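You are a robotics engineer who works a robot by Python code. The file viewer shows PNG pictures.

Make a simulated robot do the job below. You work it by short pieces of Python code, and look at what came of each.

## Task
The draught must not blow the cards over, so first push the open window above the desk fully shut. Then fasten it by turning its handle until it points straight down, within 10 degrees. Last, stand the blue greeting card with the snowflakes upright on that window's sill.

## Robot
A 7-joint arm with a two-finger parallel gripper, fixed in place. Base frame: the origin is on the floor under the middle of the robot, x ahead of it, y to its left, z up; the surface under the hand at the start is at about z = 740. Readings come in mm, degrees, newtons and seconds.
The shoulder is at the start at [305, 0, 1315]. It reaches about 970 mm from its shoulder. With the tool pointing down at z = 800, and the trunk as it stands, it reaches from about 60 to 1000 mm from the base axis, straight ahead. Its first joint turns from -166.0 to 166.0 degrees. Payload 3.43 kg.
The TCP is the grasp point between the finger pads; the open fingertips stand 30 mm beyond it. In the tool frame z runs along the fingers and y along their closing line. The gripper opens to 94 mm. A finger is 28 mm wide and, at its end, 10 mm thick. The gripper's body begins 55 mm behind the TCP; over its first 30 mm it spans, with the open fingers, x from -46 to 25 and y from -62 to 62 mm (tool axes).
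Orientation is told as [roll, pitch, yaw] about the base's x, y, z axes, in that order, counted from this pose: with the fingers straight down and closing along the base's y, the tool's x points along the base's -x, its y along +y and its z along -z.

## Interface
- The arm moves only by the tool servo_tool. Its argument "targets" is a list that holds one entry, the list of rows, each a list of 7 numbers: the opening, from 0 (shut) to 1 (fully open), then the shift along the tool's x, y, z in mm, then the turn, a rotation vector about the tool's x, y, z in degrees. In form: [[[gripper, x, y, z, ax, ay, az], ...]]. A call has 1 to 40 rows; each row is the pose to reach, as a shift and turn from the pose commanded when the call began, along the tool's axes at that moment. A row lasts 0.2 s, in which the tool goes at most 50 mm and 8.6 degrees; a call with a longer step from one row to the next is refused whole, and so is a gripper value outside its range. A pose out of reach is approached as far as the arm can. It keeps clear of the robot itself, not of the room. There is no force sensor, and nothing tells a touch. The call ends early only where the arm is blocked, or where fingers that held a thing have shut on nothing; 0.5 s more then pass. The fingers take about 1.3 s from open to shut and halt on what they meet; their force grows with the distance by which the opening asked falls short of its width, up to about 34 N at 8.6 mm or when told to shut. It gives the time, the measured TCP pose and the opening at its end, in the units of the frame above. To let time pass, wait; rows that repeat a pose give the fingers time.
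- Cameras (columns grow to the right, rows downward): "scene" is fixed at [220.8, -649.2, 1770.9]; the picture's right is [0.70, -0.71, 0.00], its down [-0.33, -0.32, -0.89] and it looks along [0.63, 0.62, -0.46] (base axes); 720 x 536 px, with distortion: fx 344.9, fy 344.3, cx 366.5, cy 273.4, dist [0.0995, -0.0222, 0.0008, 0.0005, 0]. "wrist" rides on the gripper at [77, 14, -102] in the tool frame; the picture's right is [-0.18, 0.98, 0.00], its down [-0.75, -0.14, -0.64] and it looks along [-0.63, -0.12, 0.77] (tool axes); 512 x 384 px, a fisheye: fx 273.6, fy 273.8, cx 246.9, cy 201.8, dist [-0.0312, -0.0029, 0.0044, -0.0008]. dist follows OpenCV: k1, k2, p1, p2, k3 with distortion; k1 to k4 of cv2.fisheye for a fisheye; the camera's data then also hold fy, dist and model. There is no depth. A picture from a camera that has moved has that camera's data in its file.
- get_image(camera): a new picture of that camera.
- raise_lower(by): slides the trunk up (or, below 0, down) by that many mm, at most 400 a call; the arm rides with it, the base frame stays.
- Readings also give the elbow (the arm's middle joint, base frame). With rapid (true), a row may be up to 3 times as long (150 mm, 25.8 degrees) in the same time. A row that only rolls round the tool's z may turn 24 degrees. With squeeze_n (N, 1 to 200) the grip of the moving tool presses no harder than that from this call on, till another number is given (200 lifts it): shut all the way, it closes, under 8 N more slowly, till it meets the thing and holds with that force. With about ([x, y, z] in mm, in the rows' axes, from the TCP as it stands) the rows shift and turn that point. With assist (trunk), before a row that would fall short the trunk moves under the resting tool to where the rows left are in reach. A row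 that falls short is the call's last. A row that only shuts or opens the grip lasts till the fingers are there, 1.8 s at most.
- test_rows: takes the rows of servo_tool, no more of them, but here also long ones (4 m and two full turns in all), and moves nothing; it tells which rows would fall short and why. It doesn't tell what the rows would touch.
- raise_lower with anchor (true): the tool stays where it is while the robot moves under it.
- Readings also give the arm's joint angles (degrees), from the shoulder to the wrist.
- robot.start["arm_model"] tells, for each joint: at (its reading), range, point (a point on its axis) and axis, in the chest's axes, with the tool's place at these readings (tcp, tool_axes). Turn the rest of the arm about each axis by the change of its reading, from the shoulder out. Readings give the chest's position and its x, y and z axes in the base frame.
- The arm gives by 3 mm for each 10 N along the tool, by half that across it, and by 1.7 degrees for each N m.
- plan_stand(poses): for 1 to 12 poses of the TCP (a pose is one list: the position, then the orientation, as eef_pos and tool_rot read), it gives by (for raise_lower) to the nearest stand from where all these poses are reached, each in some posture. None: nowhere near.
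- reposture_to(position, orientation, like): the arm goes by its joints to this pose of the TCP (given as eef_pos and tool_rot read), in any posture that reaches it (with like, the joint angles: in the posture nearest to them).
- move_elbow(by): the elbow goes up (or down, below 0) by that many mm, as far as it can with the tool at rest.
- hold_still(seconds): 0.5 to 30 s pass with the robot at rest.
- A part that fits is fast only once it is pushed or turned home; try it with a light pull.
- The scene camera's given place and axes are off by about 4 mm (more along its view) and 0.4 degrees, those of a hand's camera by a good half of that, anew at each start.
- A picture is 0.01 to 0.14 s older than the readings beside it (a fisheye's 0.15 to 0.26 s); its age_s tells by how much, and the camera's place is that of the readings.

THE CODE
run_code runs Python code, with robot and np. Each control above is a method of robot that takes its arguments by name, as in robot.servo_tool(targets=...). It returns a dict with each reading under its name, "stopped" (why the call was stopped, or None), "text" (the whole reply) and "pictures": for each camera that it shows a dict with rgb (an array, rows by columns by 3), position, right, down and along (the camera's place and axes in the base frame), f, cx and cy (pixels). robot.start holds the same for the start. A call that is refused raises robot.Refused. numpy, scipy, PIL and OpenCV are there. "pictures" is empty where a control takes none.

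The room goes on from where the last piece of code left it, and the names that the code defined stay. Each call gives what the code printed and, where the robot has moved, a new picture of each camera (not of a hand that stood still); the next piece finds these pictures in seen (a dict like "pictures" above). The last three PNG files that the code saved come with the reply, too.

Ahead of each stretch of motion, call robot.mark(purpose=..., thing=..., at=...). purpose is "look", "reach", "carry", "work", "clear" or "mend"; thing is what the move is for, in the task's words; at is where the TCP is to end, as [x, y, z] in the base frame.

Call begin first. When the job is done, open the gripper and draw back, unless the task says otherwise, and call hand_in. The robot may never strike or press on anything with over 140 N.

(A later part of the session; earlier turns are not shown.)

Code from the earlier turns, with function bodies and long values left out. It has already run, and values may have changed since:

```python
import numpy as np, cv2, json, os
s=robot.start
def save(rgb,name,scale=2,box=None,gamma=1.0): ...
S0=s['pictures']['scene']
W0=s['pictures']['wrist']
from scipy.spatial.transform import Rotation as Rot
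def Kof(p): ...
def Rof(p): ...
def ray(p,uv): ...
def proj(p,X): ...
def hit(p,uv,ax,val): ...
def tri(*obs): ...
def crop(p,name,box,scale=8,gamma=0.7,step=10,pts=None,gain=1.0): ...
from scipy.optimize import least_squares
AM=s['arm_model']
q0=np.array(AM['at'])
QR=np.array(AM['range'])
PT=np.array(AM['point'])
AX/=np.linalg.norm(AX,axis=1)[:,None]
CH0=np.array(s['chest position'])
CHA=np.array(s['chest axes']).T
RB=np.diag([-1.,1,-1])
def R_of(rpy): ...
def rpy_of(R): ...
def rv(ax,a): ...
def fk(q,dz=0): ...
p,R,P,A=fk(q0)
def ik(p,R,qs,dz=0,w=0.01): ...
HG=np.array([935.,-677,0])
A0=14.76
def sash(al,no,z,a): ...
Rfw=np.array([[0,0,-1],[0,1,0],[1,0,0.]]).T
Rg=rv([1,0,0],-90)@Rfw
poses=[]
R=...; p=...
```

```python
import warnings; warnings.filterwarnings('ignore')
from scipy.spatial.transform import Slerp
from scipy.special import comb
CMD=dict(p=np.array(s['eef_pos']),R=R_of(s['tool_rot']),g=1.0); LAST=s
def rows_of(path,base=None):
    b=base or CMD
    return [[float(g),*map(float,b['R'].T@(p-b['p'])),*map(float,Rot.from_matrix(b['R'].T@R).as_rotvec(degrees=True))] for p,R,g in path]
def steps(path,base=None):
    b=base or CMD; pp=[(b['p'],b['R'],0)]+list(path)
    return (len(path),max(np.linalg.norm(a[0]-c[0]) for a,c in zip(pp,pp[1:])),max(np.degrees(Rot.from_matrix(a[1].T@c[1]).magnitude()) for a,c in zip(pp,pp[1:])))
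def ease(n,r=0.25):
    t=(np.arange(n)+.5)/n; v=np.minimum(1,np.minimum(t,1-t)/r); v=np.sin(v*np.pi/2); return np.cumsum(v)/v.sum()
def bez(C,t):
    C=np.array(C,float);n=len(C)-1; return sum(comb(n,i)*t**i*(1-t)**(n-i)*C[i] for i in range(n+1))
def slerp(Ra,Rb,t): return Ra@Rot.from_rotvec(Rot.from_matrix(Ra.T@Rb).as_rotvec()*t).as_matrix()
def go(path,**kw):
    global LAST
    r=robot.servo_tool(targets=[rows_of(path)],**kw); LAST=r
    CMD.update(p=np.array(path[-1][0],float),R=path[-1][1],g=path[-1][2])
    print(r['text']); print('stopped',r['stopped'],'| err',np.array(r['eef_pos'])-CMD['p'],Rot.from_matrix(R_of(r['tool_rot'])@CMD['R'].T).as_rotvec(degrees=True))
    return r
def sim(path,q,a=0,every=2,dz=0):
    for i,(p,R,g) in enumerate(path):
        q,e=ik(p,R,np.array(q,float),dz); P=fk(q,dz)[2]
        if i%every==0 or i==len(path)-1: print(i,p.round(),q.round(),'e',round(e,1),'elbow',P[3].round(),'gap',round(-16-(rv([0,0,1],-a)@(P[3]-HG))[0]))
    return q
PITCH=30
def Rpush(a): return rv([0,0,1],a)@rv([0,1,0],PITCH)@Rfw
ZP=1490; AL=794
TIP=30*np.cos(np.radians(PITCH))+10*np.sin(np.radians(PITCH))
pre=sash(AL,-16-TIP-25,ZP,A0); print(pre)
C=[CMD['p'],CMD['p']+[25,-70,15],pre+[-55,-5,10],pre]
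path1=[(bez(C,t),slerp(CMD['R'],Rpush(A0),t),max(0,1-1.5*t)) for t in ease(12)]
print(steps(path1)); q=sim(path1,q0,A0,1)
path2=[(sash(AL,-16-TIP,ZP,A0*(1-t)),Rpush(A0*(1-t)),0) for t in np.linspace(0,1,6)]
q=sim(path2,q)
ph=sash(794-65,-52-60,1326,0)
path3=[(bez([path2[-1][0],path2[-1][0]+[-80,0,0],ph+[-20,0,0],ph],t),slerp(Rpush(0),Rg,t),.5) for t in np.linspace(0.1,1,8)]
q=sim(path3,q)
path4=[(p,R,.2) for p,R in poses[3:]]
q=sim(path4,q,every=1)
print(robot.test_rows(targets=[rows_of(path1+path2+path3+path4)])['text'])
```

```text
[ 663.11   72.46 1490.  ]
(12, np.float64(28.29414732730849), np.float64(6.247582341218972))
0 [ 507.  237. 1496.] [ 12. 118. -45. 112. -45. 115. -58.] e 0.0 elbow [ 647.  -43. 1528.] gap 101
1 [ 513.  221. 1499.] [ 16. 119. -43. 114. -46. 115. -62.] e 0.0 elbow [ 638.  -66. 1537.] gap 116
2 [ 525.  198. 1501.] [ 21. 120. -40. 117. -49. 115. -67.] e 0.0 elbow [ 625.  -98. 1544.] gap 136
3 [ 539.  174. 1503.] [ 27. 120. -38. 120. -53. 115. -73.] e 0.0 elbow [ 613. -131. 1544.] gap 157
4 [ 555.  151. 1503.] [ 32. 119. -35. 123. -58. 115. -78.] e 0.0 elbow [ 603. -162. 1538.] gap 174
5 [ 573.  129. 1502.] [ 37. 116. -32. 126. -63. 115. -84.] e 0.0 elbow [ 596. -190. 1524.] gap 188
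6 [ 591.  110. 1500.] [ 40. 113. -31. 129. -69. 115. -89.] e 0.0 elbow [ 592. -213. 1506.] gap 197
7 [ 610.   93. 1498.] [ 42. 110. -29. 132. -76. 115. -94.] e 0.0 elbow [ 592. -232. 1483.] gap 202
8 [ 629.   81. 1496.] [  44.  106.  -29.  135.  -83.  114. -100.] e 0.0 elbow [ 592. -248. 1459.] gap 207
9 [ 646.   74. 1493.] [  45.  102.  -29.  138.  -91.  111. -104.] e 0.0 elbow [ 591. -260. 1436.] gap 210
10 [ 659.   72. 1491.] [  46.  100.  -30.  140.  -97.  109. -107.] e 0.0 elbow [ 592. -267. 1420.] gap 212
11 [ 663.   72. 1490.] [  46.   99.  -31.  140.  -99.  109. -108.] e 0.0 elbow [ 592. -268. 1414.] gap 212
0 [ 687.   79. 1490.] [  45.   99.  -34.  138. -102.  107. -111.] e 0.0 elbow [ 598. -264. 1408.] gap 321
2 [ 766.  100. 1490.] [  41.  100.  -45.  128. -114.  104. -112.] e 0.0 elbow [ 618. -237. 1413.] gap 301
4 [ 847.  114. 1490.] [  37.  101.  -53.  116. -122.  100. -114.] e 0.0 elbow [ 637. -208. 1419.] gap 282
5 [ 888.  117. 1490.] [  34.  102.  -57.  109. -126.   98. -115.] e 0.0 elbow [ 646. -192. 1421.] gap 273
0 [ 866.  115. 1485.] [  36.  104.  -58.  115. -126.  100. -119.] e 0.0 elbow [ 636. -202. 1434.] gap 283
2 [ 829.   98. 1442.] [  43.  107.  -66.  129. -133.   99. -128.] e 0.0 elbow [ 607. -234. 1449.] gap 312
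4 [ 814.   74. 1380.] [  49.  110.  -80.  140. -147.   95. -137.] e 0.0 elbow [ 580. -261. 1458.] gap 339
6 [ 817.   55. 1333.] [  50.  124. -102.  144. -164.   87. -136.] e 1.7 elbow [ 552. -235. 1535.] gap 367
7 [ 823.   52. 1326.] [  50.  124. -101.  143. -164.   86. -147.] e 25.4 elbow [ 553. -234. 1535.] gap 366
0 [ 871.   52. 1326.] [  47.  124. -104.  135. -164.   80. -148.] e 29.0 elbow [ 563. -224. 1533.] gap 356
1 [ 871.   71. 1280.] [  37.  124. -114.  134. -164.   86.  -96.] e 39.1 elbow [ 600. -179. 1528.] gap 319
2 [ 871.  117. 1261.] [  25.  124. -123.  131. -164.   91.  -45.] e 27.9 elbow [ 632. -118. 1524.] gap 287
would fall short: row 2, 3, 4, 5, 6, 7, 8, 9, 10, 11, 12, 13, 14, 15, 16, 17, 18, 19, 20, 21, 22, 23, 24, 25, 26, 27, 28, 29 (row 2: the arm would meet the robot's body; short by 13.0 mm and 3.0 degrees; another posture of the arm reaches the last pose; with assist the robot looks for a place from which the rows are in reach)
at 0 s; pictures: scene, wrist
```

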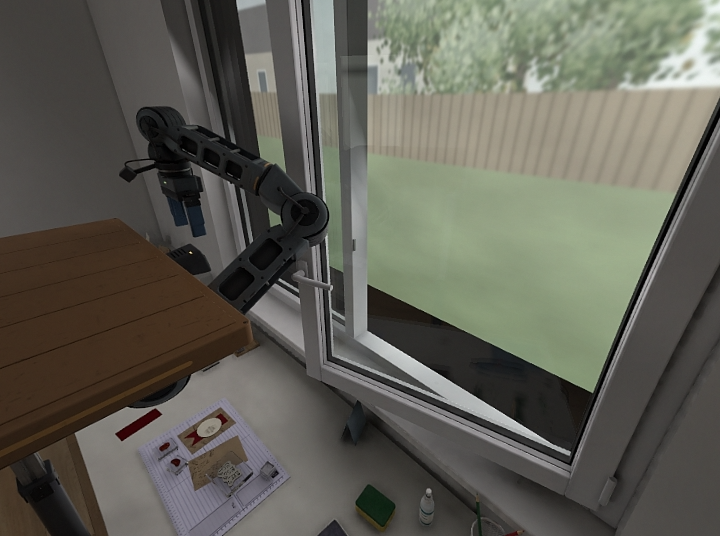

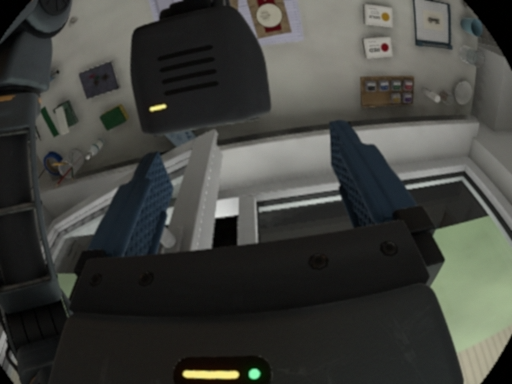

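```python
PITCH=15; ZP=1570; DZ=ZP-1326
TIP=30*np.cos(np.radians(PITCH))+10*np.sin(np.radians(PITCH))
pre=sash(AL,-16-TIP-30,ZP,A0); print(pre)
C=[CMD['p'],CMD['p']+[60,-20,50],pre+[-50,0,0],pre]
path1=[(bez(C,t),slerp(CMD['R'],Rpush(A0),t),max(0,1-1.5*t)) for t in ease(12)]
print(steps(path1)); q=sim(path1,q0,A0,1)
path2=[(sash(AL,-16-TIP,ZP,A0*(1-t)),Rpush(A0*(1-t)),0) for t in np.linspace(0,1,4)]
q=sim(path2,q)
ph=sash(794-65,-52-60,ZP,0)
path3=[(bez([path2[-1][0],path2[-1][0]+[-60,0,0],ph],t),slerp(Rpush(0),Rg,t),.5) for t in np.linspace(0.25,1,4)]
q=sim(path3,q)
up=np.array([0,0,DZ])
path4=[(p+up,R,.2) for p,R in poses[3:]]
q=sim(path4,q,every=1)
Rc=R_of([0,0,24]); pc=np.array([775,-37,830.])+up
path5=[(bez([path4[-1][0],path4[-1][0]+[-120,0,0],pc+[0,0,200],pc],t),slerp(Rfw,Rc,np.clip((t-.15)/.7,0,1)),.5) for t in np.linspace(0.125,1,8)]
q=sim(path5,q,every=1)
ps=np.array([858,-150,985.])+up
path6=[(pc+[0,0,190],Rc,0),(ps+[0,0,35],R_of([0,0,90]),0),(ps,R_of([0,0,90]),0)]
q=sim(path6,q,every=1)
print(robot.test_rows(targets=[rows_of(path1+path2+path3+path4+path5+path6)])['text'])
```

```text
[ 657.71   71.04 1570.  ]
(12, np.float64(29.982337616876233), np.float64(7.728187958812168))
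0 [ 509.  240. 1499.] [ 12. 118. -45. 111. -45. 115. -59.] e 0.0 elbow [ 645.  -41. 1532.] gap 102
1 [ 522.  233. 1509.] [ 15. 121. -45. 111. -48. 115. -65.] e 0.0 elbow [ 631.  -61. 1549.] gap 121
2 [ 538.  217. 1522.] [ 21. 124. -43. 112. -52. 115. -71.] e 0.0 elbow [ 614.  -87. 1563.] gap 144
3 [ 554.  197. 1533.] [ 26. 124. -39. 115. -58. 115. -77.] e 2.0 elbow [ 601. -117. 1566.] gap 164
4 [ 570.  174. 1543.] [ 31. 124. -36. 117. -63. 115. -83.] e 0.0 elbow [ 589. -145. 1566.] gap 184
5 [ 585.  149. 1551.] [ 36. 122. -32. 121. -69. 115. -88.] e 0.0 elbow [ 582. -174. 1555.] gap 198
6 [ 600.  125. 1558.] [ 39. 118. -29. 124. -76. 115. -93.] e 0.0 elbow [ 579. -199. 1538.] gap 206
7 [ 614.  104. 1563.] [ 42. 115. -26. 128. -83. 114. -98.] e 0.0 elbow [ 577. -222. 1517.] gap 214
8 [ 629.   86. 1567.] [  45.  111.  -25.  131.  -91.  112. -104.] e 0.0 elbow [ 576. -243. 1493.] gap 221
9 [ 643.   75. 1569.] [  46.  107.  -24.  135.  -99.  109. -108.] e 0.0 elbow [ 575. -260. 1469.] gap 226
10 [ 654.   71. 1570.] [  47.  104.  -25.  137. -105.  106. -111.] e 0.0 elbow [ 576. -268. 1451.] gap 227
11 [ 658.   71. 1570.] [  47.  104.  -26.  138. -107.  104. -112.] e 0.0 elbow [ 577. -271. 1444.] gap 226
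0 [ 687.   79. 1570.] [  46.  103.  -30.  136. -111.  102. -114.] e 0.0 elbow [ 586. -266. 1437.] gap 333
2 [ 820.  110. 1570.] [  39.  105.  -48.  120. -129.   97. -115.] e 0.0 elbow [ 619. -220. 1447.] gap 300
3 [ 887.  117. 1570.] [  35.  106.  -54.  109. -135.   93. -116.] e 0.0 elbow [ 635. -193. 1450.] gap 284
0 [ 861.  113. 1570.] [  40.  112.  -58.  115. -134.   92. -130.] e 0.0 elbow [ 607. -211. 1484.] gap 312
2 [ 829.   80. 1570.] [  54.  120.  -61.  125. -135.   82. -162.] e 0.0 elbow [ 530. -255. 1536.] gap 389
3 [ 823.   52. 1570.] [  65.  124.  -64.  130. -142.   71. -172.] e 19.6 elbow [ 474. -279. 1555.] gap 445
0 [ 871.   52. 1570.] [  61.  124.  -70.  123. -146.   67. -172.] e 21.2 elbow [ 497. -267. 1552.] gap 422
1 [ 871.   71. 1524.] [  51.  109.  -66.  125. -150.   80. -142.] e 0.0 elbow [ 571. -269. 1460.] gap 348
2 [ 871.  117. 1505.] [  37.   94.  -61.  125. -160.   93. -111.] e 0.0 elbow [ 646. -213. 1364.] gap 273
0 [ 832.  110. 1495.] [  39.   94.  -60.  132. -159.   98. -109.] e 0.0 elbow [ 640. -223. 1362.] gap 279
1 [ 805.   93. 1466.] [  41.   93.  -54.  135. -142.  102. -113.] e 0.0 elbow [ 629. -240. 1358.] gap 290
2 [ 788.   68. 1421.] [  44.   90.  -51.  134. -125.  105. -118.] e 0.0 elbow [ 616. -258. 1340.] gap 303
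3 [ 778.   40. 1364.] [  47.   86.  -51.  132. -112.  107. -124.] e 0.0 elbow [ 602. -276. 1310.] gap 317
4 [ 774.   12. 1298.] [  50.   81.  -55.  128. -104.  110. -131.] e 0.0 elbow [ 588. -287. 1275.] gap 331
5 [ 773.  -13. 1226.] [  52.   77.  -62.  122.  -99.  113. -139.] e 0.0 elbow [ 577. -290. 1240.] gap 342
6 [ 774.  -30. 1150.] [  53.   73.  -70.  116.  -98.  115. -146.] e 0.0 elbow [ 570. -287. 1209.] gap 349
7 [ 775.  -37. 1074.] [  56.   67.  -78.  116. -106.  110. -150.] e 0.0 elbow [ 545. -290. 1167.] gap 374
0 [ 775.  -37. 1264.] [  52.   87.  -64.  111.  -83.  115. -144.] e 0.0 elbow [ 581. -296. 1314.] gap 338
1 [ 858. -150. 1264.] [  53.   89.  -66.  119.  -85.  115. -172.] e 238.0 elbow [ 576. -300. 1326.] gap 343
2 [ 858. -150. 1229.] [  53.   87.  -69.  120.  -88.  115. -172.] e 237.9 elbow [ 577. -300. 1311.] gap 342
would fall short: row 2, 3, 4, 5, 6, 7, 8, 9, 10, 11, 12, 13, 14, 15, 16, 17, 18, 19, 20, 21, 22, 23, 24, 25, 26, 27, 33, 34 (row 2: the arm would meet the robot's body; short by 20.0 mm and 6.0 degrees; another posture of the arm reaches the last pose; with assist the robot looks for a place from which the rows are in reach)
at 0 s; pictures: scene, wrist
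```

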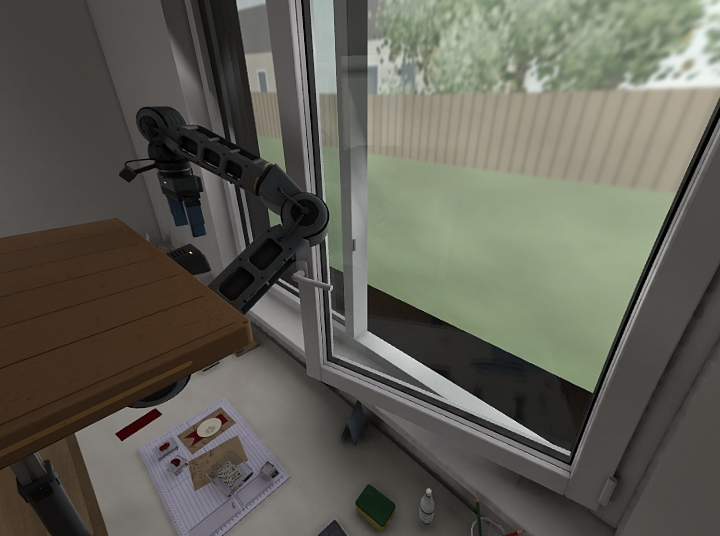

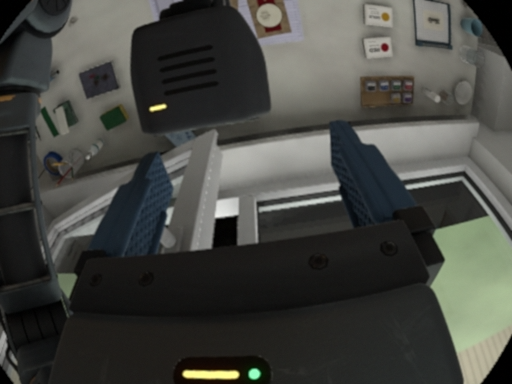

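```python
def test(path,base=None): return robot.test_rows(targets=[rows_of(path,base)])['text']
for d,pt in [((50,0,0),0),((0,-40,0),0),((0,0,30),0),((50,-30,0),0),((50,0,0),14),((50,0,0),7),((50,-30,0),14),((70,-30,10),14),((100,-50,10),20),((100,-50,10),30),((30,-60,0),0)]:
    p=CMD['p']+d;R=rv([0,1,0],-pt)@CMD['R']
    print(d,pt,ik(p,R,q0)[0].round(),test([(p,R,1)])[:130])
```

```text
(50, 0, 0) 0 [ 15. 118. -49. 107. -48. 115. -68.] every row is in reach
(0, -40, 0) 0 [ 17. 117. -41. 115. -41. 115. -59.] every row is in reach
(0, 0, 30) 0 [ 13. 122. -45. 106. -42. 115. -61.] would fall short: row 1 (row 1: the arm would meet the robot's body; short by 24.0 mm and 0.0 degrees; the last pose is in reach w
(50, -30, 0) 0 [ 20. 117. -47. 109. -46. 115. -69.] every row is in reach
(50, 0, 0) 14 [ 16. 122. -48. 112. -56. 115. -68.] would fall short: row 1 (row 1: the arm would meet the robot's body; short by 43.0 mm and 12.0 degrees; the last pose is in reach 
(50, 0, 0) 7 [ 15. 120. -49. 109. -52. 115. -68.] would fall short: row 1 (row 1: the arm would meet the robot's body; short by 34.0 mm and 5.0 degrees; the last pose is in reach w
(50, -30, 0) 14 [ 21. 121. -45. 115. -54. 115. -70.] would fall short: row 1 (row 1: the arm would meet the robot's body; short by 49.0 mm and 12.0 degrees; the last pose is in reach 
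(70, -30, 10) 14 [ 22. 122. -47. 111. -56. 115. -74.] would fall short: row 1 (row 1: the arm would meet the robot's body; short by 66.0 mm and 12.0 degrees; the last pose is in reach 
(100, -50, 10) 20 [ 27. 121. -46. 113. -62. 115. -80.] would fall short: row 1 (row 1: the arm would meet the robot's body; short by 101.0 mm and 18.0 degrees; the last pose is in reach
(100, -50, 10) 30 [ 28. 122. -45. 118. -69. 115. -79.] would fall short: row 1 (row 1: the arm would meet the robot's body; short by 105.0 mm and 28.0 degrees; the last pose is in reach
(30, -60, 0) 0 [ 24. 117. -43. 114. -42. 115. -67.] every row is in reach
at 0 s; pictures: scene, wrist
```

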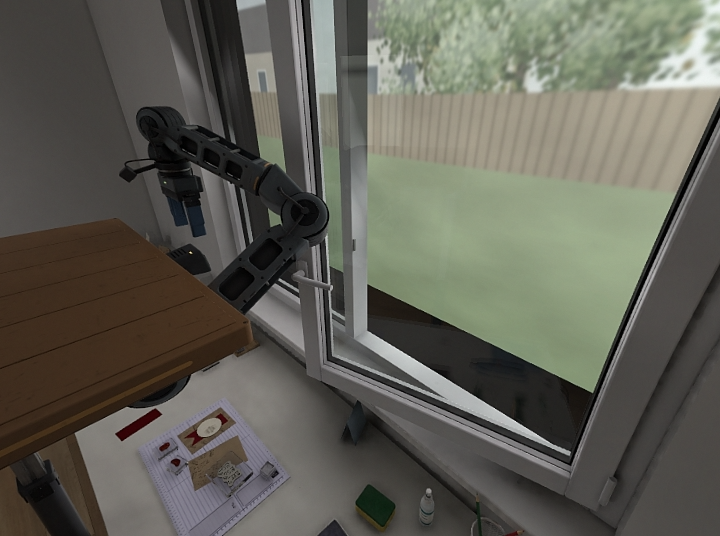

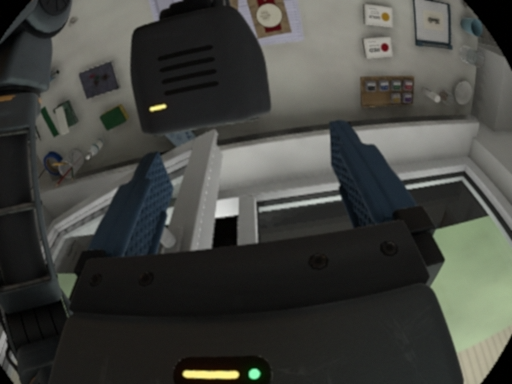

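```python
QR[1,1]=118
Rg=rv([1,0,0],90)@Rfw   # fingers ahead, closing vertically, camera on the left
print(Rg)
ZP=1610; DZ=ZP-1326; up=np.array([0,0,DZ])
def Rpush(a): return rv([0,0,1],a)@Rg
pre=sash(AL,-16-30-28,ZP,A0); print(pre)
for q1 in (30,40,50,60):
    qg,e=ik(pre,Rpush(A0),np.array([q1,104+(q1-47)*.5,-26,138,-107,104,-25.]),w=0.1);print(qg.round(),e,fk(qg)[2][3])
qg,e=ik(pre,Rpush(A0),np.array([50,104,-26,138,-107,100,-25.]))
off=CMD['p']-fk(q0)[0]
path1=[]
for t in ease(20):
    p,R,P,_=fk(q0+(qg-q0)*t); path1.append((p+off*(1-t),R,1-0.5*t))
print(steps(path1)); q=sim(path1,q0,A0,2)
print('tip gap',[round(-16-(rv([0,0,1],-A0)@(p+30*R[:,2]-HG))[0]) for p,R,g in path1])
path2=[(sash(AL,-46,ZP,A0*(1-t)),Rpush(A0*(1-t)),0.5) for t in np.linspace(0,1,3)]
q=sim(path2,q)
ph=sash(794-65,-52-55,ZP,0)
path3=[(ph,Rg,.5)]
path4=[(sash(794,-64,ZP,0)+rv([1,0,0],t)@[0,-65,0],rv([1,0,0],t)@Rg,.2) for t in (0,45,90)]
q=sim(path3+path4,q,every=1)
def Rcard(yaw,tilt=25): return rv([0,0,1],yaw)@rv([0,1,0],-tilt)@R_of([0,0,180])
Rc=Rcard(24); pc=np.array([775,-37,830.])+up
path5=[(bez([path4[-1][0],path4[-1][0]+[-120,0,0],pc-200*Rc[:,2],pc],t),slerp(path4[-1][1],Rc,np.clip((t-.15)/.7,0,1)),.5) for t in np.linspace(0.125,1,8)]
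q=sim(path5,q,every=1)
ps=np.array([858,-150,985.])+up
path6=[(pc+[-50,0,190],Rc,0),(ps+[0,0,35],Rcard(90),0),(ps,Rcard(90),0)]
q=sim(path6,q,every=1)
print(test(path1+path2+path3+path4+path5+path6))
```

```text
[[ 0.  0.  1.]
 [ 1.  0.  0.]
 [-0.  1.  0.]]
[ 661.15   71.95 1610.  ]
[  41.   99.  -23.  140. -124.  106.  -28.] 0.04286640931589773 [ 611.31 -244.75 1417.24]
[  45.  101.  -25.  140. -123.  102.  -25.] 0.04428737060721837 [ 592.83 -261.74 1428.27]
[  49.  103.  -26.  140. -121.   98.  -23.] 0.04903206809025412 [ 572.15 -277.65 1440.41]
[  53.  105.  -28.  140. -120.   94.  -20.] 0.05651482764134817 [ 549.33 -292.02 1453.58]
(20, np.float64(20.91605777069922), np.float64(6.996883943824864))
0 [ 507.  242. 1495.] [ 11. 117. -45. 111. -45. 115. -57.] e 0.0 elbow [ 651.  -37. 1523.] gap 95
2 [ 525.  239. 1491.] [ 14. 116. -44. 113. -50. 113. -55.] e 0.0 elbow [ 650.  -57. 1520.] gap 101
4 [ 555.  232. 1490.] [ 19. 115. -42. 117. -59. 110. -51.] e 0.0 elbow [ 647.  -90. 1514.] gap 113
6 [ 586.  221. 1494.] [ 24. 114. -40. 120. -68. 107. -47.] e 0.0 elbow [ 641. -123. 1506.] gap 127
8 [ 614.  204. 1505.] [ 29. 112. -38. 124. -77. 105. -42.] e 0.0 elbow [ 633. -155. 1497.] gap 143
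10 [ 638.  183. 1521.] [ 34. 110. -35. 127. -87. 103. -38.] e 0.0 elbow [ 623. -185. 1486.] gap 161
12 [ 656.  157. 1542.] [ 38. 108. -33. 131. -96. 102. -33.] e 0.0 elbow [ 612. -213. 1473.] gap 178
14 [ 666.  126. 1567.] [  42.  106.  -30.  135. -106.  101.  -29.] e 0.0 elbow [ 600. -238. 1460.] gap 196
16 [ 666.   95. 1592.] [  45.  104.  -28.  138. -115.  100.  -26.] e 0.0 elbow [ 588. -259. 1446.] gap 213
18 [ 662.   75. 1608.] [  47.  102.  -26.  140. -121.   99.  -24.] e 0.0 elbow [ 580. -271. 1437.] gap 223
19 [ 661.   72. 1610.] [  47.  102.  -26.  140. -122.   99.  -24.] e 0.0 elbow [ 579. -272. 1436.] gap 225
tip gap [163, 156, 144, 128, 112, 96, 80, 65, 52, 40, 30, 22, 16, 12, 12, 13, 18, 23, 26, 28]
0 [ 688.   79. 1610.] [  46.  101.  -30.  138. -126.   97.  -25.] e 0.0 elbow [ 588. -267. 1428.] gap 331
2 [ 889.  117. 1610.] [  35.  104.  -54.  112. -150.   88.  -26.] e 0.0 elbow [ 639. -195. 1437.] gap 280
0 [ 828.   52. 1610.] [  45.  102.  -46.  122. -144.   92.  -28.] e 0.0 elbow [ 601. -254. 1423.] gap 318
1 [ 871.   52. 1610.] [  43.  101.  -49.  116. -147.   86.  -30.] e 0.0 elbow [ 611. -246. 1416.] gap 308
2 [ 871.   71. 1564.] [  32.   86.  -43.  121. -160.   95.    3.] e 0.0 elbow [ 663. -189. 1316.] gap 256
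3 [ 871.  117. 1545.] [  28.   87.  -48.  121. -164.   98.   53.] e 0.0 elbow [ 676. -162. 1319.] gap 243
0 [ 829.  109. 1534.] [  29.   86.  -47.  129. -163.  104.   54.] e 0.0 elbow [ 672. -172. 1315.] gap 247
1 [ 795.   88. 1503.] [  31.   84.  -42.  134. -150.  111.   52.] e 0.0 elbow [ 664. -187. 1304.] gap 255
2 [ 768.   59. 1456.] [  36.   81.  -38.  138. -135.  115.   52.] e 0.0 elbow [ 647. -215. 1283.] gap 272
3 [ 749.   27. 1397.] [  43.   76.  -38.  140. -122.  115.   51.] e 0.0 elbow [ 616. -252. 1251.] gap 303
4 [ 740.   -3. 1330.] [  49.   70.  -41.  141. -114.  115.   45.] e 0.0 elbow [ 580. -274. 1203.] gap 339
5 [ 741.  -27. 1258.] [  54.   63.  -47.  138. -110.  115.   37.] e 0.0 elbow [ 545. -284. 1157.] gap 374
6 [ 752.  -40. 1185.] [  58.   57.  -55.  133. -113.  115.   28.] e 0.0 elbow [ 520. -279. 1117.] gap 399
7 [ 775.  -37. 1114.] [  61.   51.  -64.  129. -123.  108.   21.] e 0.0 elbow [ 493. -265. 1075.] gap 426
0 [ 725.  -37. 1304.] [ 56.  75. -46. 131. -92. 115.  40.] e 0.0 elbow [ 552. -312. 1239.] gap 367
1 [ 858. -150. 1304.] [ 53.  82. -51.  82. -80. 115. -56.] e 0.0 elbow [ 570. -304. 1285.] gap 349
2 [ 858. -150. 1269.] [ 54.  79. -53.  84. -82. 113. -57.] e 0.0 elbow [ 564. -307. 1261.] gap 355
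every row is in reach
at 0 s; pictures: scene, wrist
```

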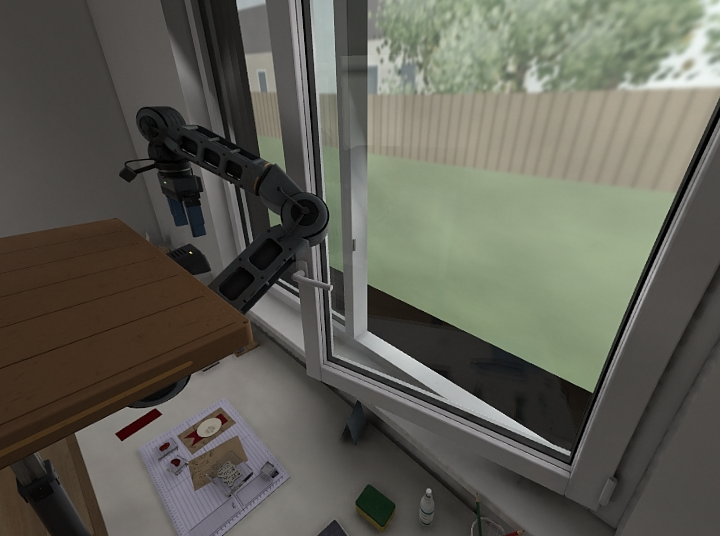

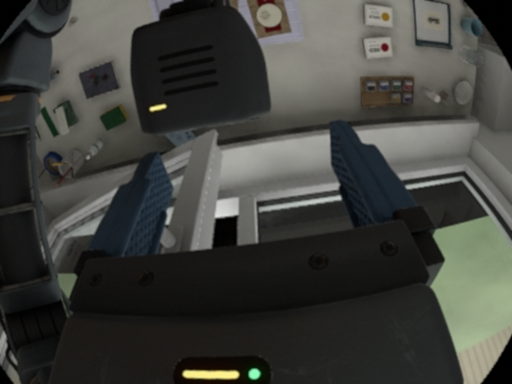

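```python
nrm=rv([0,0,1],A0)@[1,0,0]
path1=[]
for t in ease(18):
    p,R,P,_=fk(q0+(qg-q0)*t); path1.append((p+off*(1-t)-nrm*32*(t*t*(1-t))/(4/27),R,1-0.5*t))
print(steps(path1),'tip gap',[round(-16-(rv([0,0,1],-A0)@(p+30*R[:,2]-HG))[0]) for p,R,g in path1])
tx=test(path1);print(tx)
if tx.startswith('every'):
    robot.mark(purpose='reach',thing='open window',at=pre.tolist())
    r=go(path1)
```

```text
(18, np.float64(23.301618798095223), np.float64(7.77097509336878)) tip gap [163, 154, 141, 126, 111, 98, 87, 76, 67, 59, 52, 46, 41, 37, 33, 30, 29, 28]
every row is in reach
time_s: 5.0
eef_pos: [659.2, 72.3, 1610.2]
tool_rot: [89.8, 0.1, -75.2]
grip_width: 46.1
joint angles: [52.1, 105.1, -26.6, 140.2, -119.3, 94.9, -20.8]
elbow: [551.6, -290.8, 1455.0]
joints allow a turn about the tool's z of: [200.0, -70.0]
trunk travel left (down, up): [-430.0, 60.0]
chest position: [305.6, -0.9, 1315.6]
chest axes: [[1.0, 0.0, -0.0014], [0.0, 1.0, 0.0002], [0.0014, -0.0002, 1.0]]
stopped None | err [-1.95  0.35  0.2 ] [0.05 0.22 0.04]
at 5 s; pictures: scene, wrist
```

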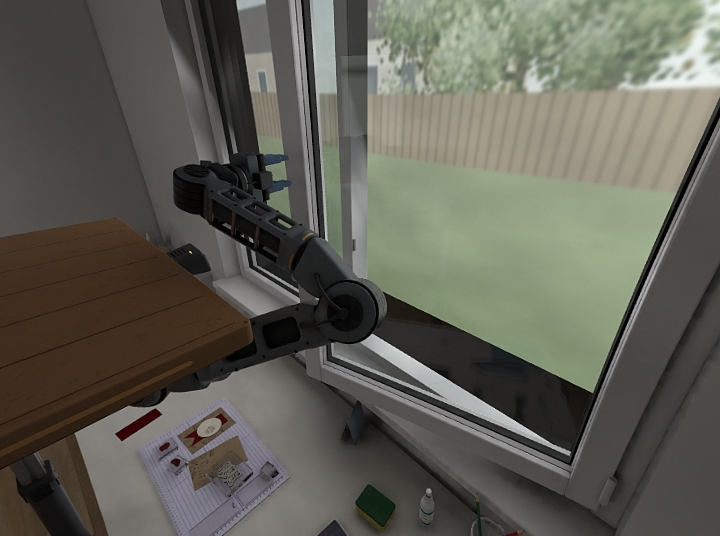

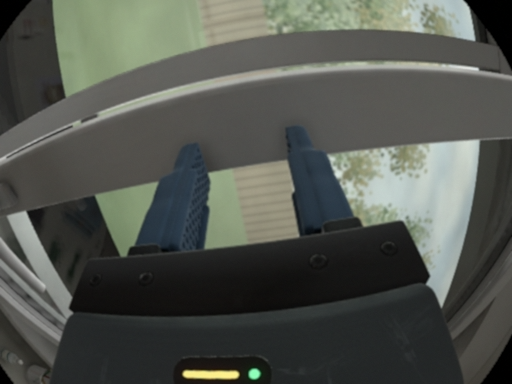

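```python
S1=seen['scene'];W1=seen['wrist']
pts=[sash(al,-16,z,A0) for al in (821.3,794,762.5) for z in np.arange(1300,1900,20)]
crop(W1,'a.png',(0,0,512,384),3,step=20,pts=proj(W1,pts))
crop(S1,'b.png',(220,100,380,260),6,pts=proj(S1,pts))
```

```text
at 5 s; pictures: a.png, b.png
```

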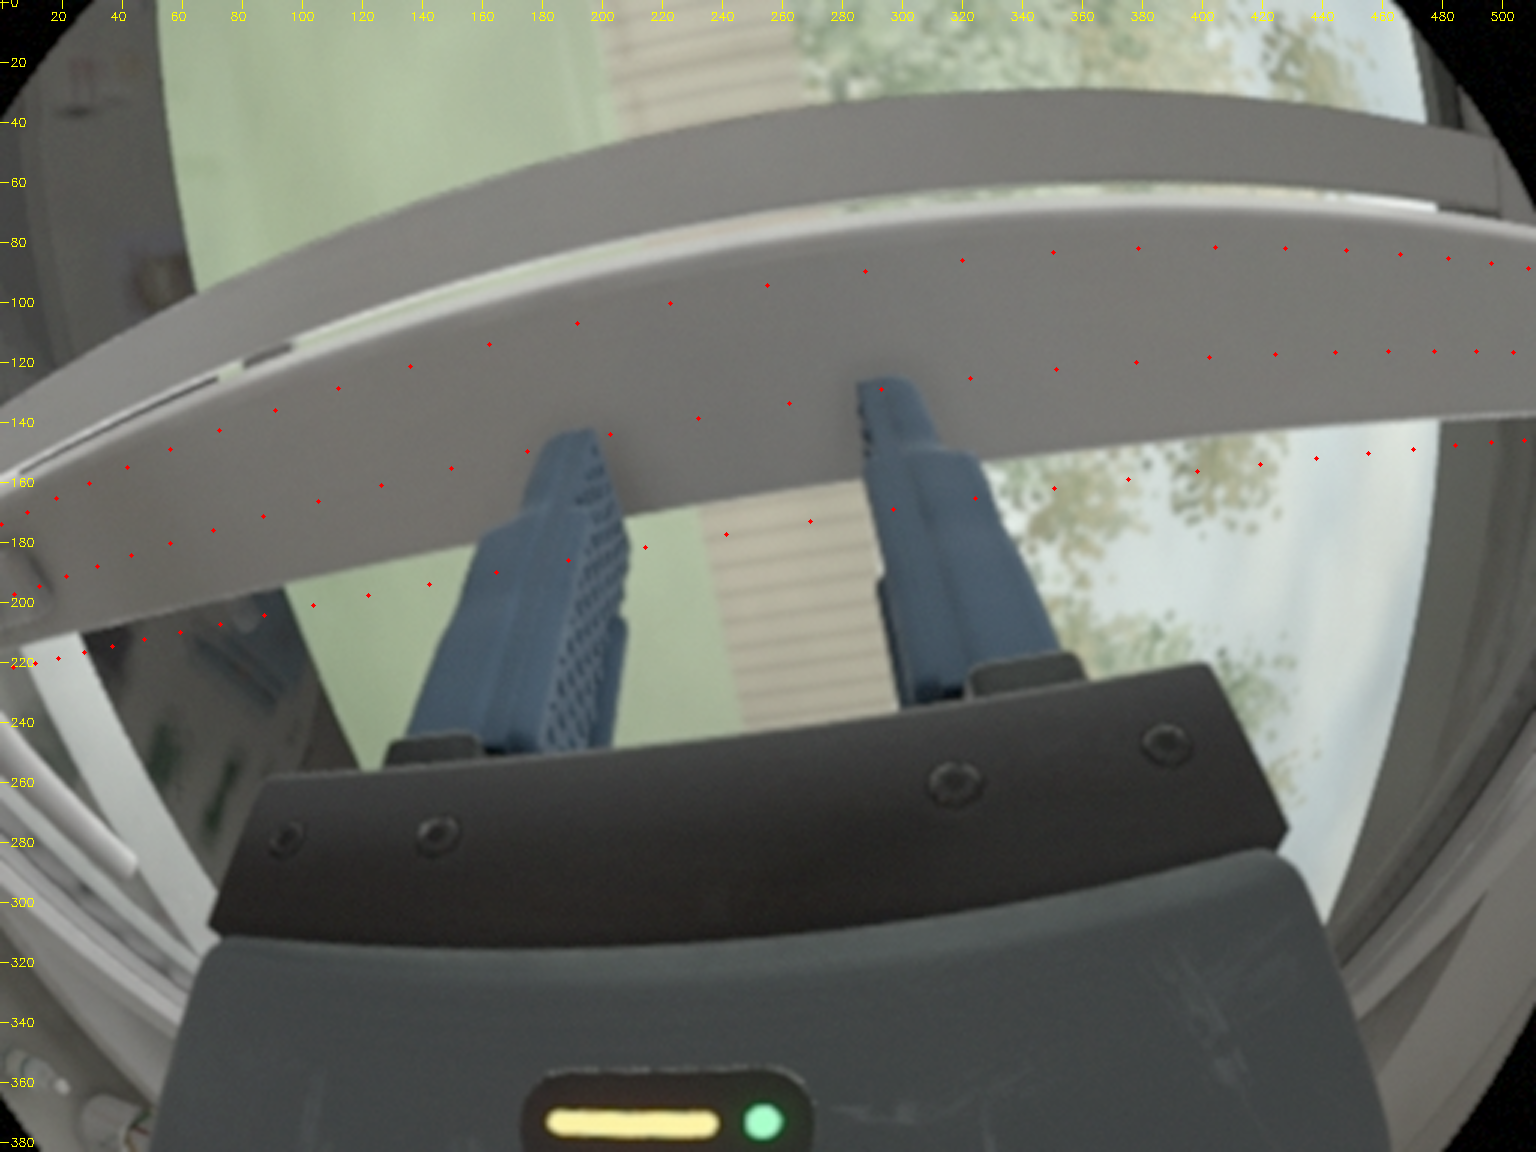

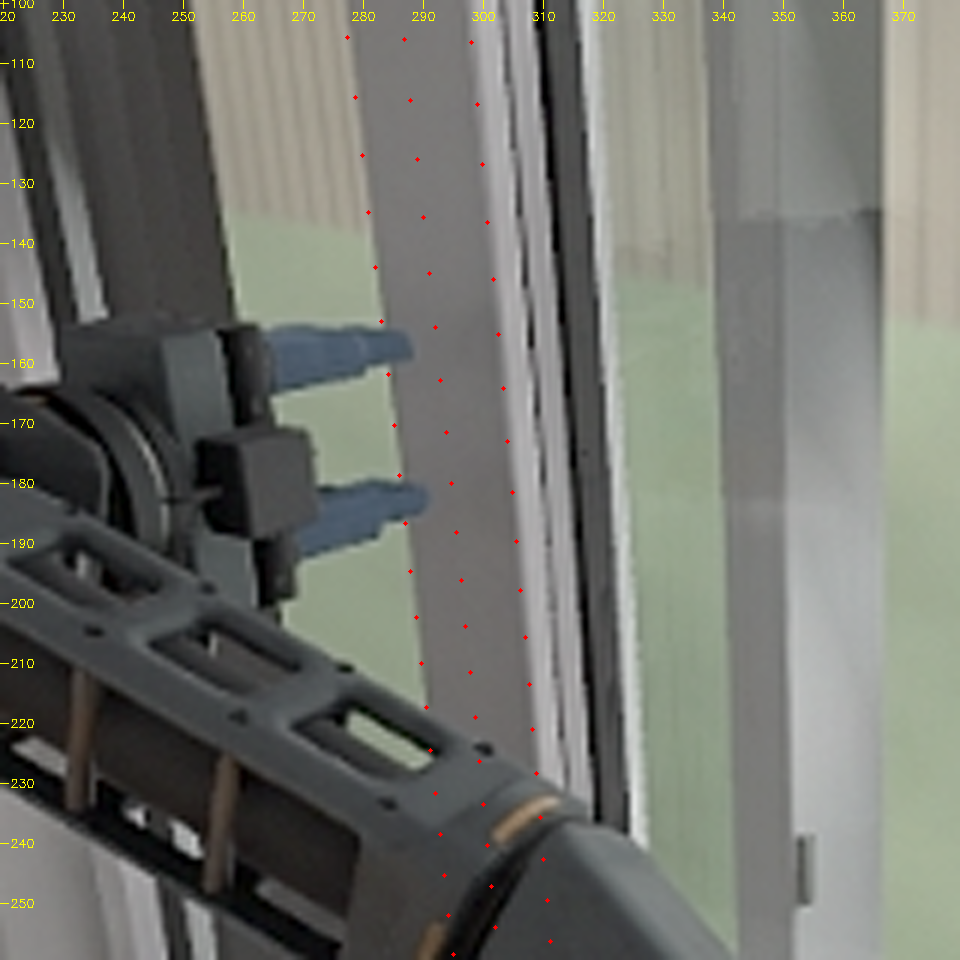

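```python
def vtri(*obs):
    A=[];b=[]
    for p,uv in obs:
        o,d=ray(p,uv);n=np.array([-d[1],d[0]]);n/=np.linalg.norm(n);A.append(n);b.append(n@o[:2])
    x=np.linalg.lstsq(np.array(A),np.array(b),rcond=None)[0];return x,np.array(A)@x-b
e1=vtri((S1,(283.6,157)),(W1,(250,82)),(W1,(400,70)),(W1,(100,120)));e2=vtri((S1,(302.7,157)),(W1,(250,165)),(W1,(400,145.5)),(W1,(100,193.5)))
print(e1,e2)
for e in (e1,e2): print(rv([0,0,1],-A0)@(np.r_[e[0],0]-HG))
print('lever tip',tri((S0,(331,287)),(W1,(44,288))))
print('neck root',tri((S0,(301.3,272.7)),(W0,(168,241)),(W1,(3,195))))
print('mullion left',vtri((S1,(340,200)),(W1,(250,36)),(W0,(255,220))))
R=R_of(LAST['tool_rot']);p=np.array(LAST['eef_pos'])
tips=[p+R@[x,y,30] for x in (-10,10) for y in (-28,28)]
print(proj(S1,tips),proj(W1,tips))
```

```text
(array([715.91, 121.59]), array([ 0.  ,  0.23,  0.38, -0.61])) (array([730.22,  62.81]), array([ 0.  , -0.18, -0.37,  0.55]))
[ -8.41 828.06   0.  ]
[ -9.54 767.56   0.  ]
lever tip (array([ 714.4,  -36.7, 1326.7]), [array([ 0.4, -0.4]), array([-0.9,  0.3])])
neck root (array([ 712.3,   85.7, 1327.2]), [array([ 1.1, -1. ]), array([3.6, 3.6]), array([-5.8,  7.1])])
mullion left (array([946.96, 186.4 ]), array([ 1.91, -5.17,  3.88]))
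[[289.28 181.84]
 [286.59 156.99]
 [282.81 180.81]
 [279.91 156.17]] [[203.54 180.59]
 [298.5  165.98]
 [193.87 151.77]
 [295.42 134.94]]
at 5 s; pictures: none, as the robot has not moved
```

```python
L0=35; L1=np.radians(A0)*797
path=[]
for t in ease(24,0.3):
    d=t*(L0+L1)
    if d<L0: path.append((sash(794+3*d/L0,-74+d,ZP,A0),Rpush(A0),.5))
    else:
        a=A0*(1-(d-L0)/L1); path.append((sash(797,-39,ZP,a),Rpush(a),.5))
print(steps(path),path[-1][0]);tx=test(path);print(tx)
if tx.startswith('every'):
    robot.mark(purpose='work',thing='open window',at=path[-1][0].tolist())
    r=go(path)
```

```text
(24, np.float64(12.8082171235689), np.float64(0.9196833406087592)) [ 896.  120. 1610.]
every row is in reach
time_s: 10.1
eef_pos: [892.9, 119.1, 1611.0]
tool_rot: [89.8, 0.1, -90.2]
grip_width: 45.8
joint angles: [37.2, 108.6, -57.4, 110.7, -147.2, 85.5, -21.5]
elbow: [625.5, -199.9, 1464.4]
joints allow a turn about the tool's z of: [220.0, -30.0]
trunk travel left (down, up): [-430.0, 60.0]
chest position: [305.6, -0.6, 1315.2]
chest axes: [[1.0, 0.0, -0.0014], [0.0, 1.0, 0.0], [0.0014, 0.0, 1.0]]
stopped None | err [-3.1 -0.9  1. ] [ 0.1  0.2 -0.2]
at 10 s; pictures: scene, wrist
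```

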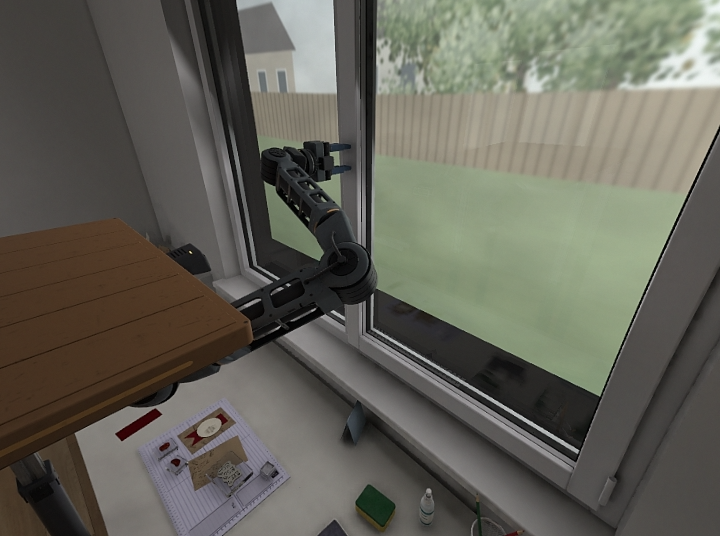

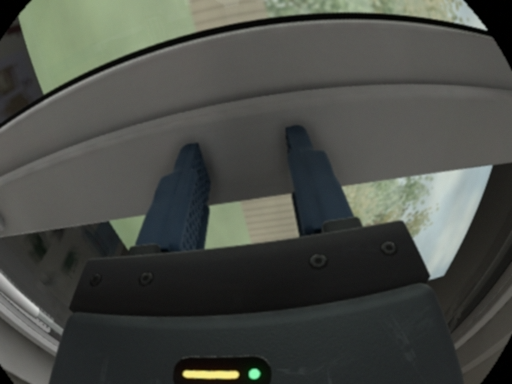

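```python
S2=seen['scene'];W2=seen['wrist']
p0=CMD['p'].copy()
robot.mark(purpose='work',thing='open window',at=(p0+[7,0,0]).tolist())
r=go([(p0+[7*t,0,0],Rg,.5) for t in ease(3)])
S3=robot.get_image(camera='scene')['pictures']['scene'];W3=robot.get_image(camera='wrist')['pictures']['wrist']
crop(W3,'a.png',(0,0,512,384),3,step=20)
crop(S3,'b.png',(320,300,640,536),4,step=20,gain=1.3)
```

```text
time_s: 10.9
eef_pos: [893.0, 119.1, 1611.1]
tool_rot: [89.9, 0.0, -90.0]
grip_width: 45.1
joint angles: [37.2, 108.4, -57.5, 110.6, -147.4, 85.1, -21.5]
elbow: [623.0, -200.1, 1462.4]
joints allow a turn about the tool's z of: [220.0, -30.0]
trunk travel left (down, up): [-430.0, 60.0]
chest position: [305.4, 0.7, 1314.3]
chest axes: [[1.0, 0.0, -0.0006], [0.0, 1.0, 0.0003], [0.0006, -0.0003, 1.0]]
stopped None | err [-10.   -0.9   1.1] [0.  0.1 0. ]
at 11 s; pictures: scene, wrist, a.png, b.png
```

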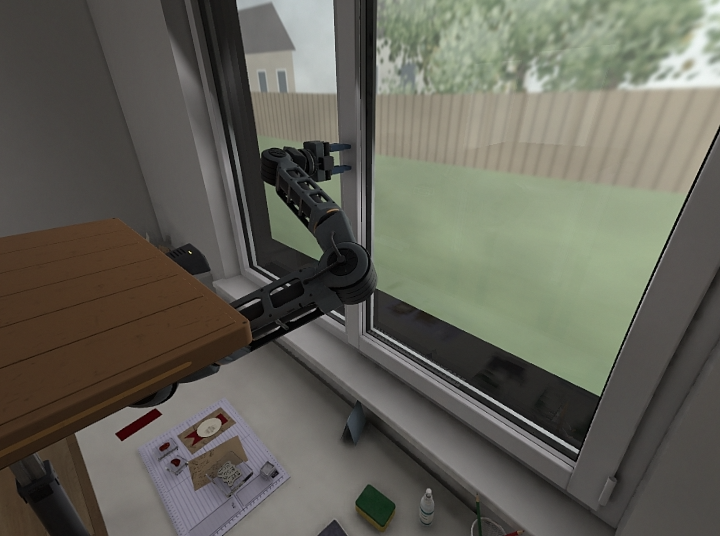

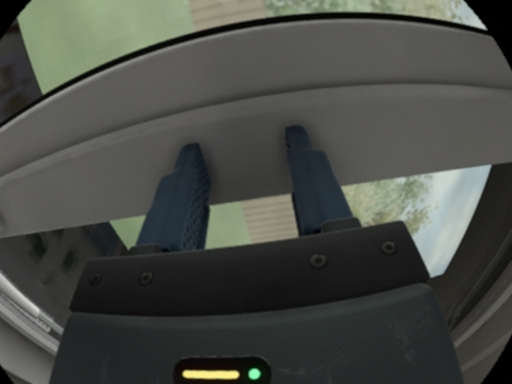

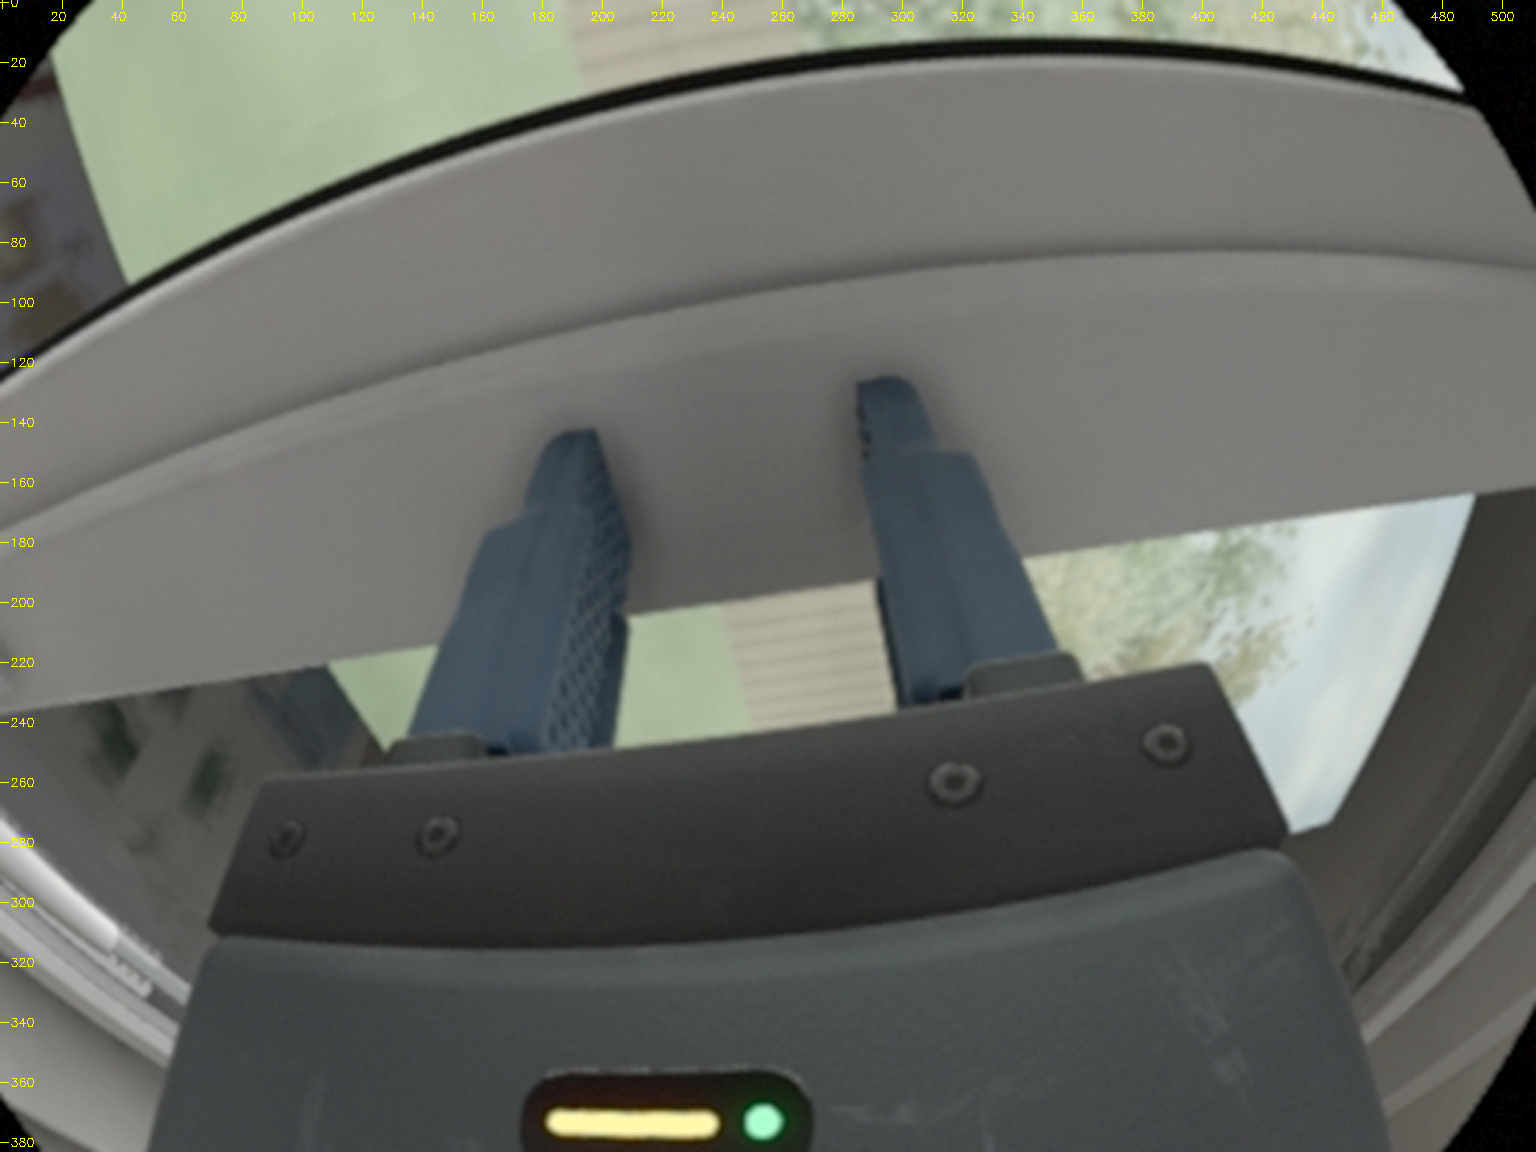

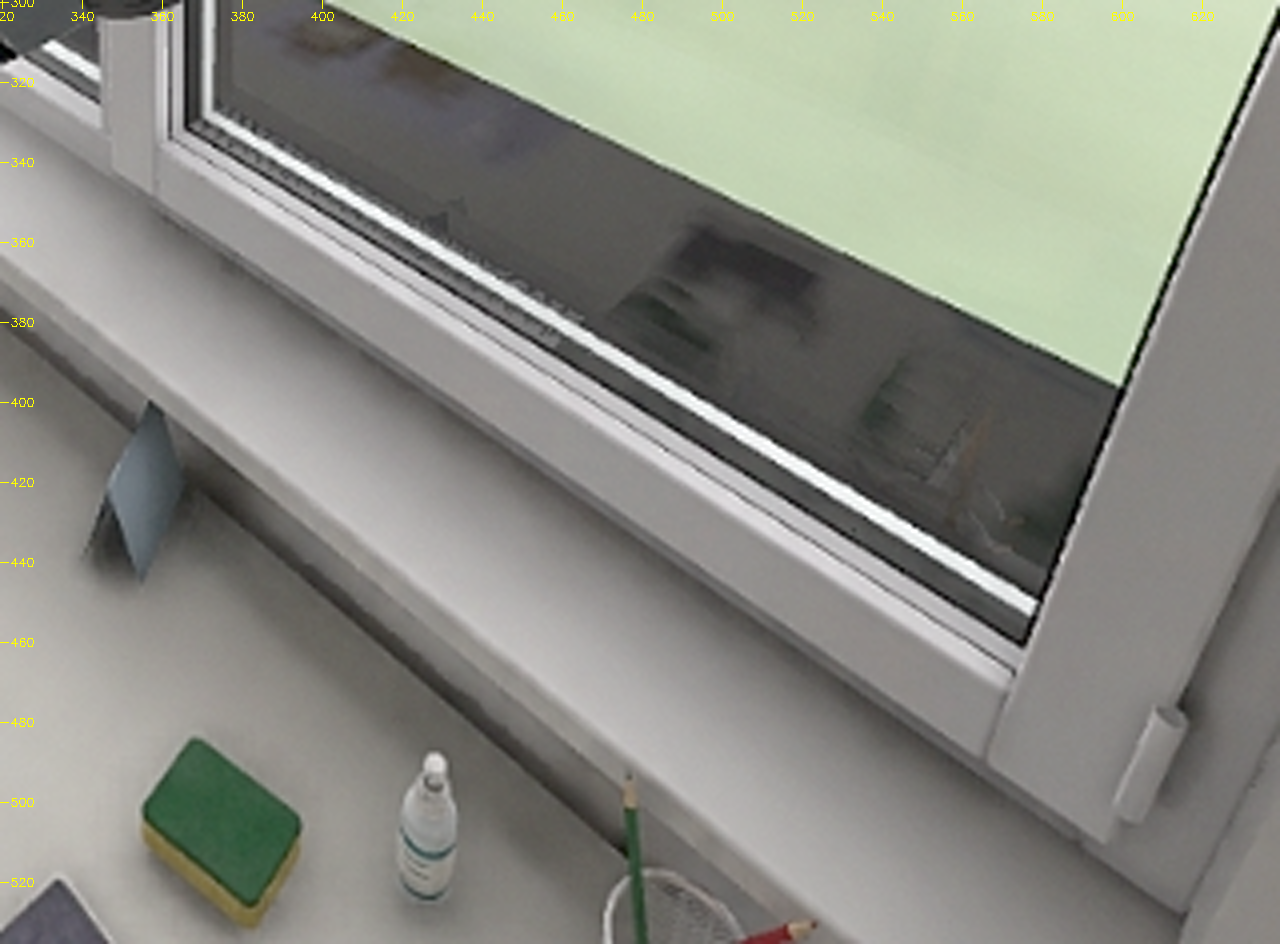

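```python
for n,uv in dict(free=(347,342),j1=(358.5,348.7),j2=(566.5,489),hingec=(596.5,510.5)).items(): print(n,hit(S3,uv,2,926))
# bright glazing strip, sub-pixel
g=S3['rgb'].astype(float).mean(2);X=[]
for u in range(380,572,6):
    v0=int(round(328.5+(u-372)*(452-328.5)/(578-372)));vs=np.arange(v0-6,v0+7);c=g[vs,u];k=c.argmax();w=np.clip(c-0.6*c.max(),0,None)*(abs(np.arange(13)-k)<=2)
    X.append(hit(S3,(u,(w*vs).sum()/w.sum()),2,985))
X=np.array(X);print(X[::4],np.degrees(np.polyfit(X[:,1],X[:,0],1)[0]))
print('stile edges',[hit(W3,uv,0,923) for uv in [(250,113),(250,199),(400,174.5),(100,223.5)]])
print('shadow line',[hit(W3,(250,97),1,y) for y in (148,150,152)])
print('lever tip',hit(W3,(38,311),2,1326.7))
crop(S3,'a.png',(320,295,400,365),12,gain=1.4)
crop(W3,'b.png',(180,10,340,130),7,gain=1.6,gamma=2)
```

```text
free [922.54 144.43 926.  ]
j1 [926.1   85.04 926.  ]
j2 [ 925.92 -615.35  926.  ]
hingec [ 923.51 -675.13  926.  ]
[[ 994.61   40.46  985.  ]
 [ 994.19  -73.15  985.  ]
 [ 995.45 -172.91  985.  ]
 [ 992.49 -264.61  985.  ]
 [ 993.55 -344.28  985.  ]
 [ 992.56 -416.95  985.  ]
 [ 992.49 -482.09  985.  ]
 [ 993.96 -540.61  985.  ]] 0.15535167750536907
stile edges [array([ 923.  ,  145.67, 1617.55]), array([ 923.  ,   89.54, 1607.26]), array([ 923.  ,   91.93, 1708.03]), array([ 923.  ,   87.28, 1490.03])]
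shadow line [array([ 942.75,  148.  , 1618.18]), array([ 936.53,  150.  , 1618.49]), array([ 930.32,  152.  , 1618.79])]
lever tip [ 886.26   -5.94 1326.7 ]
at 11 s; pictures: a.png, b.png
```

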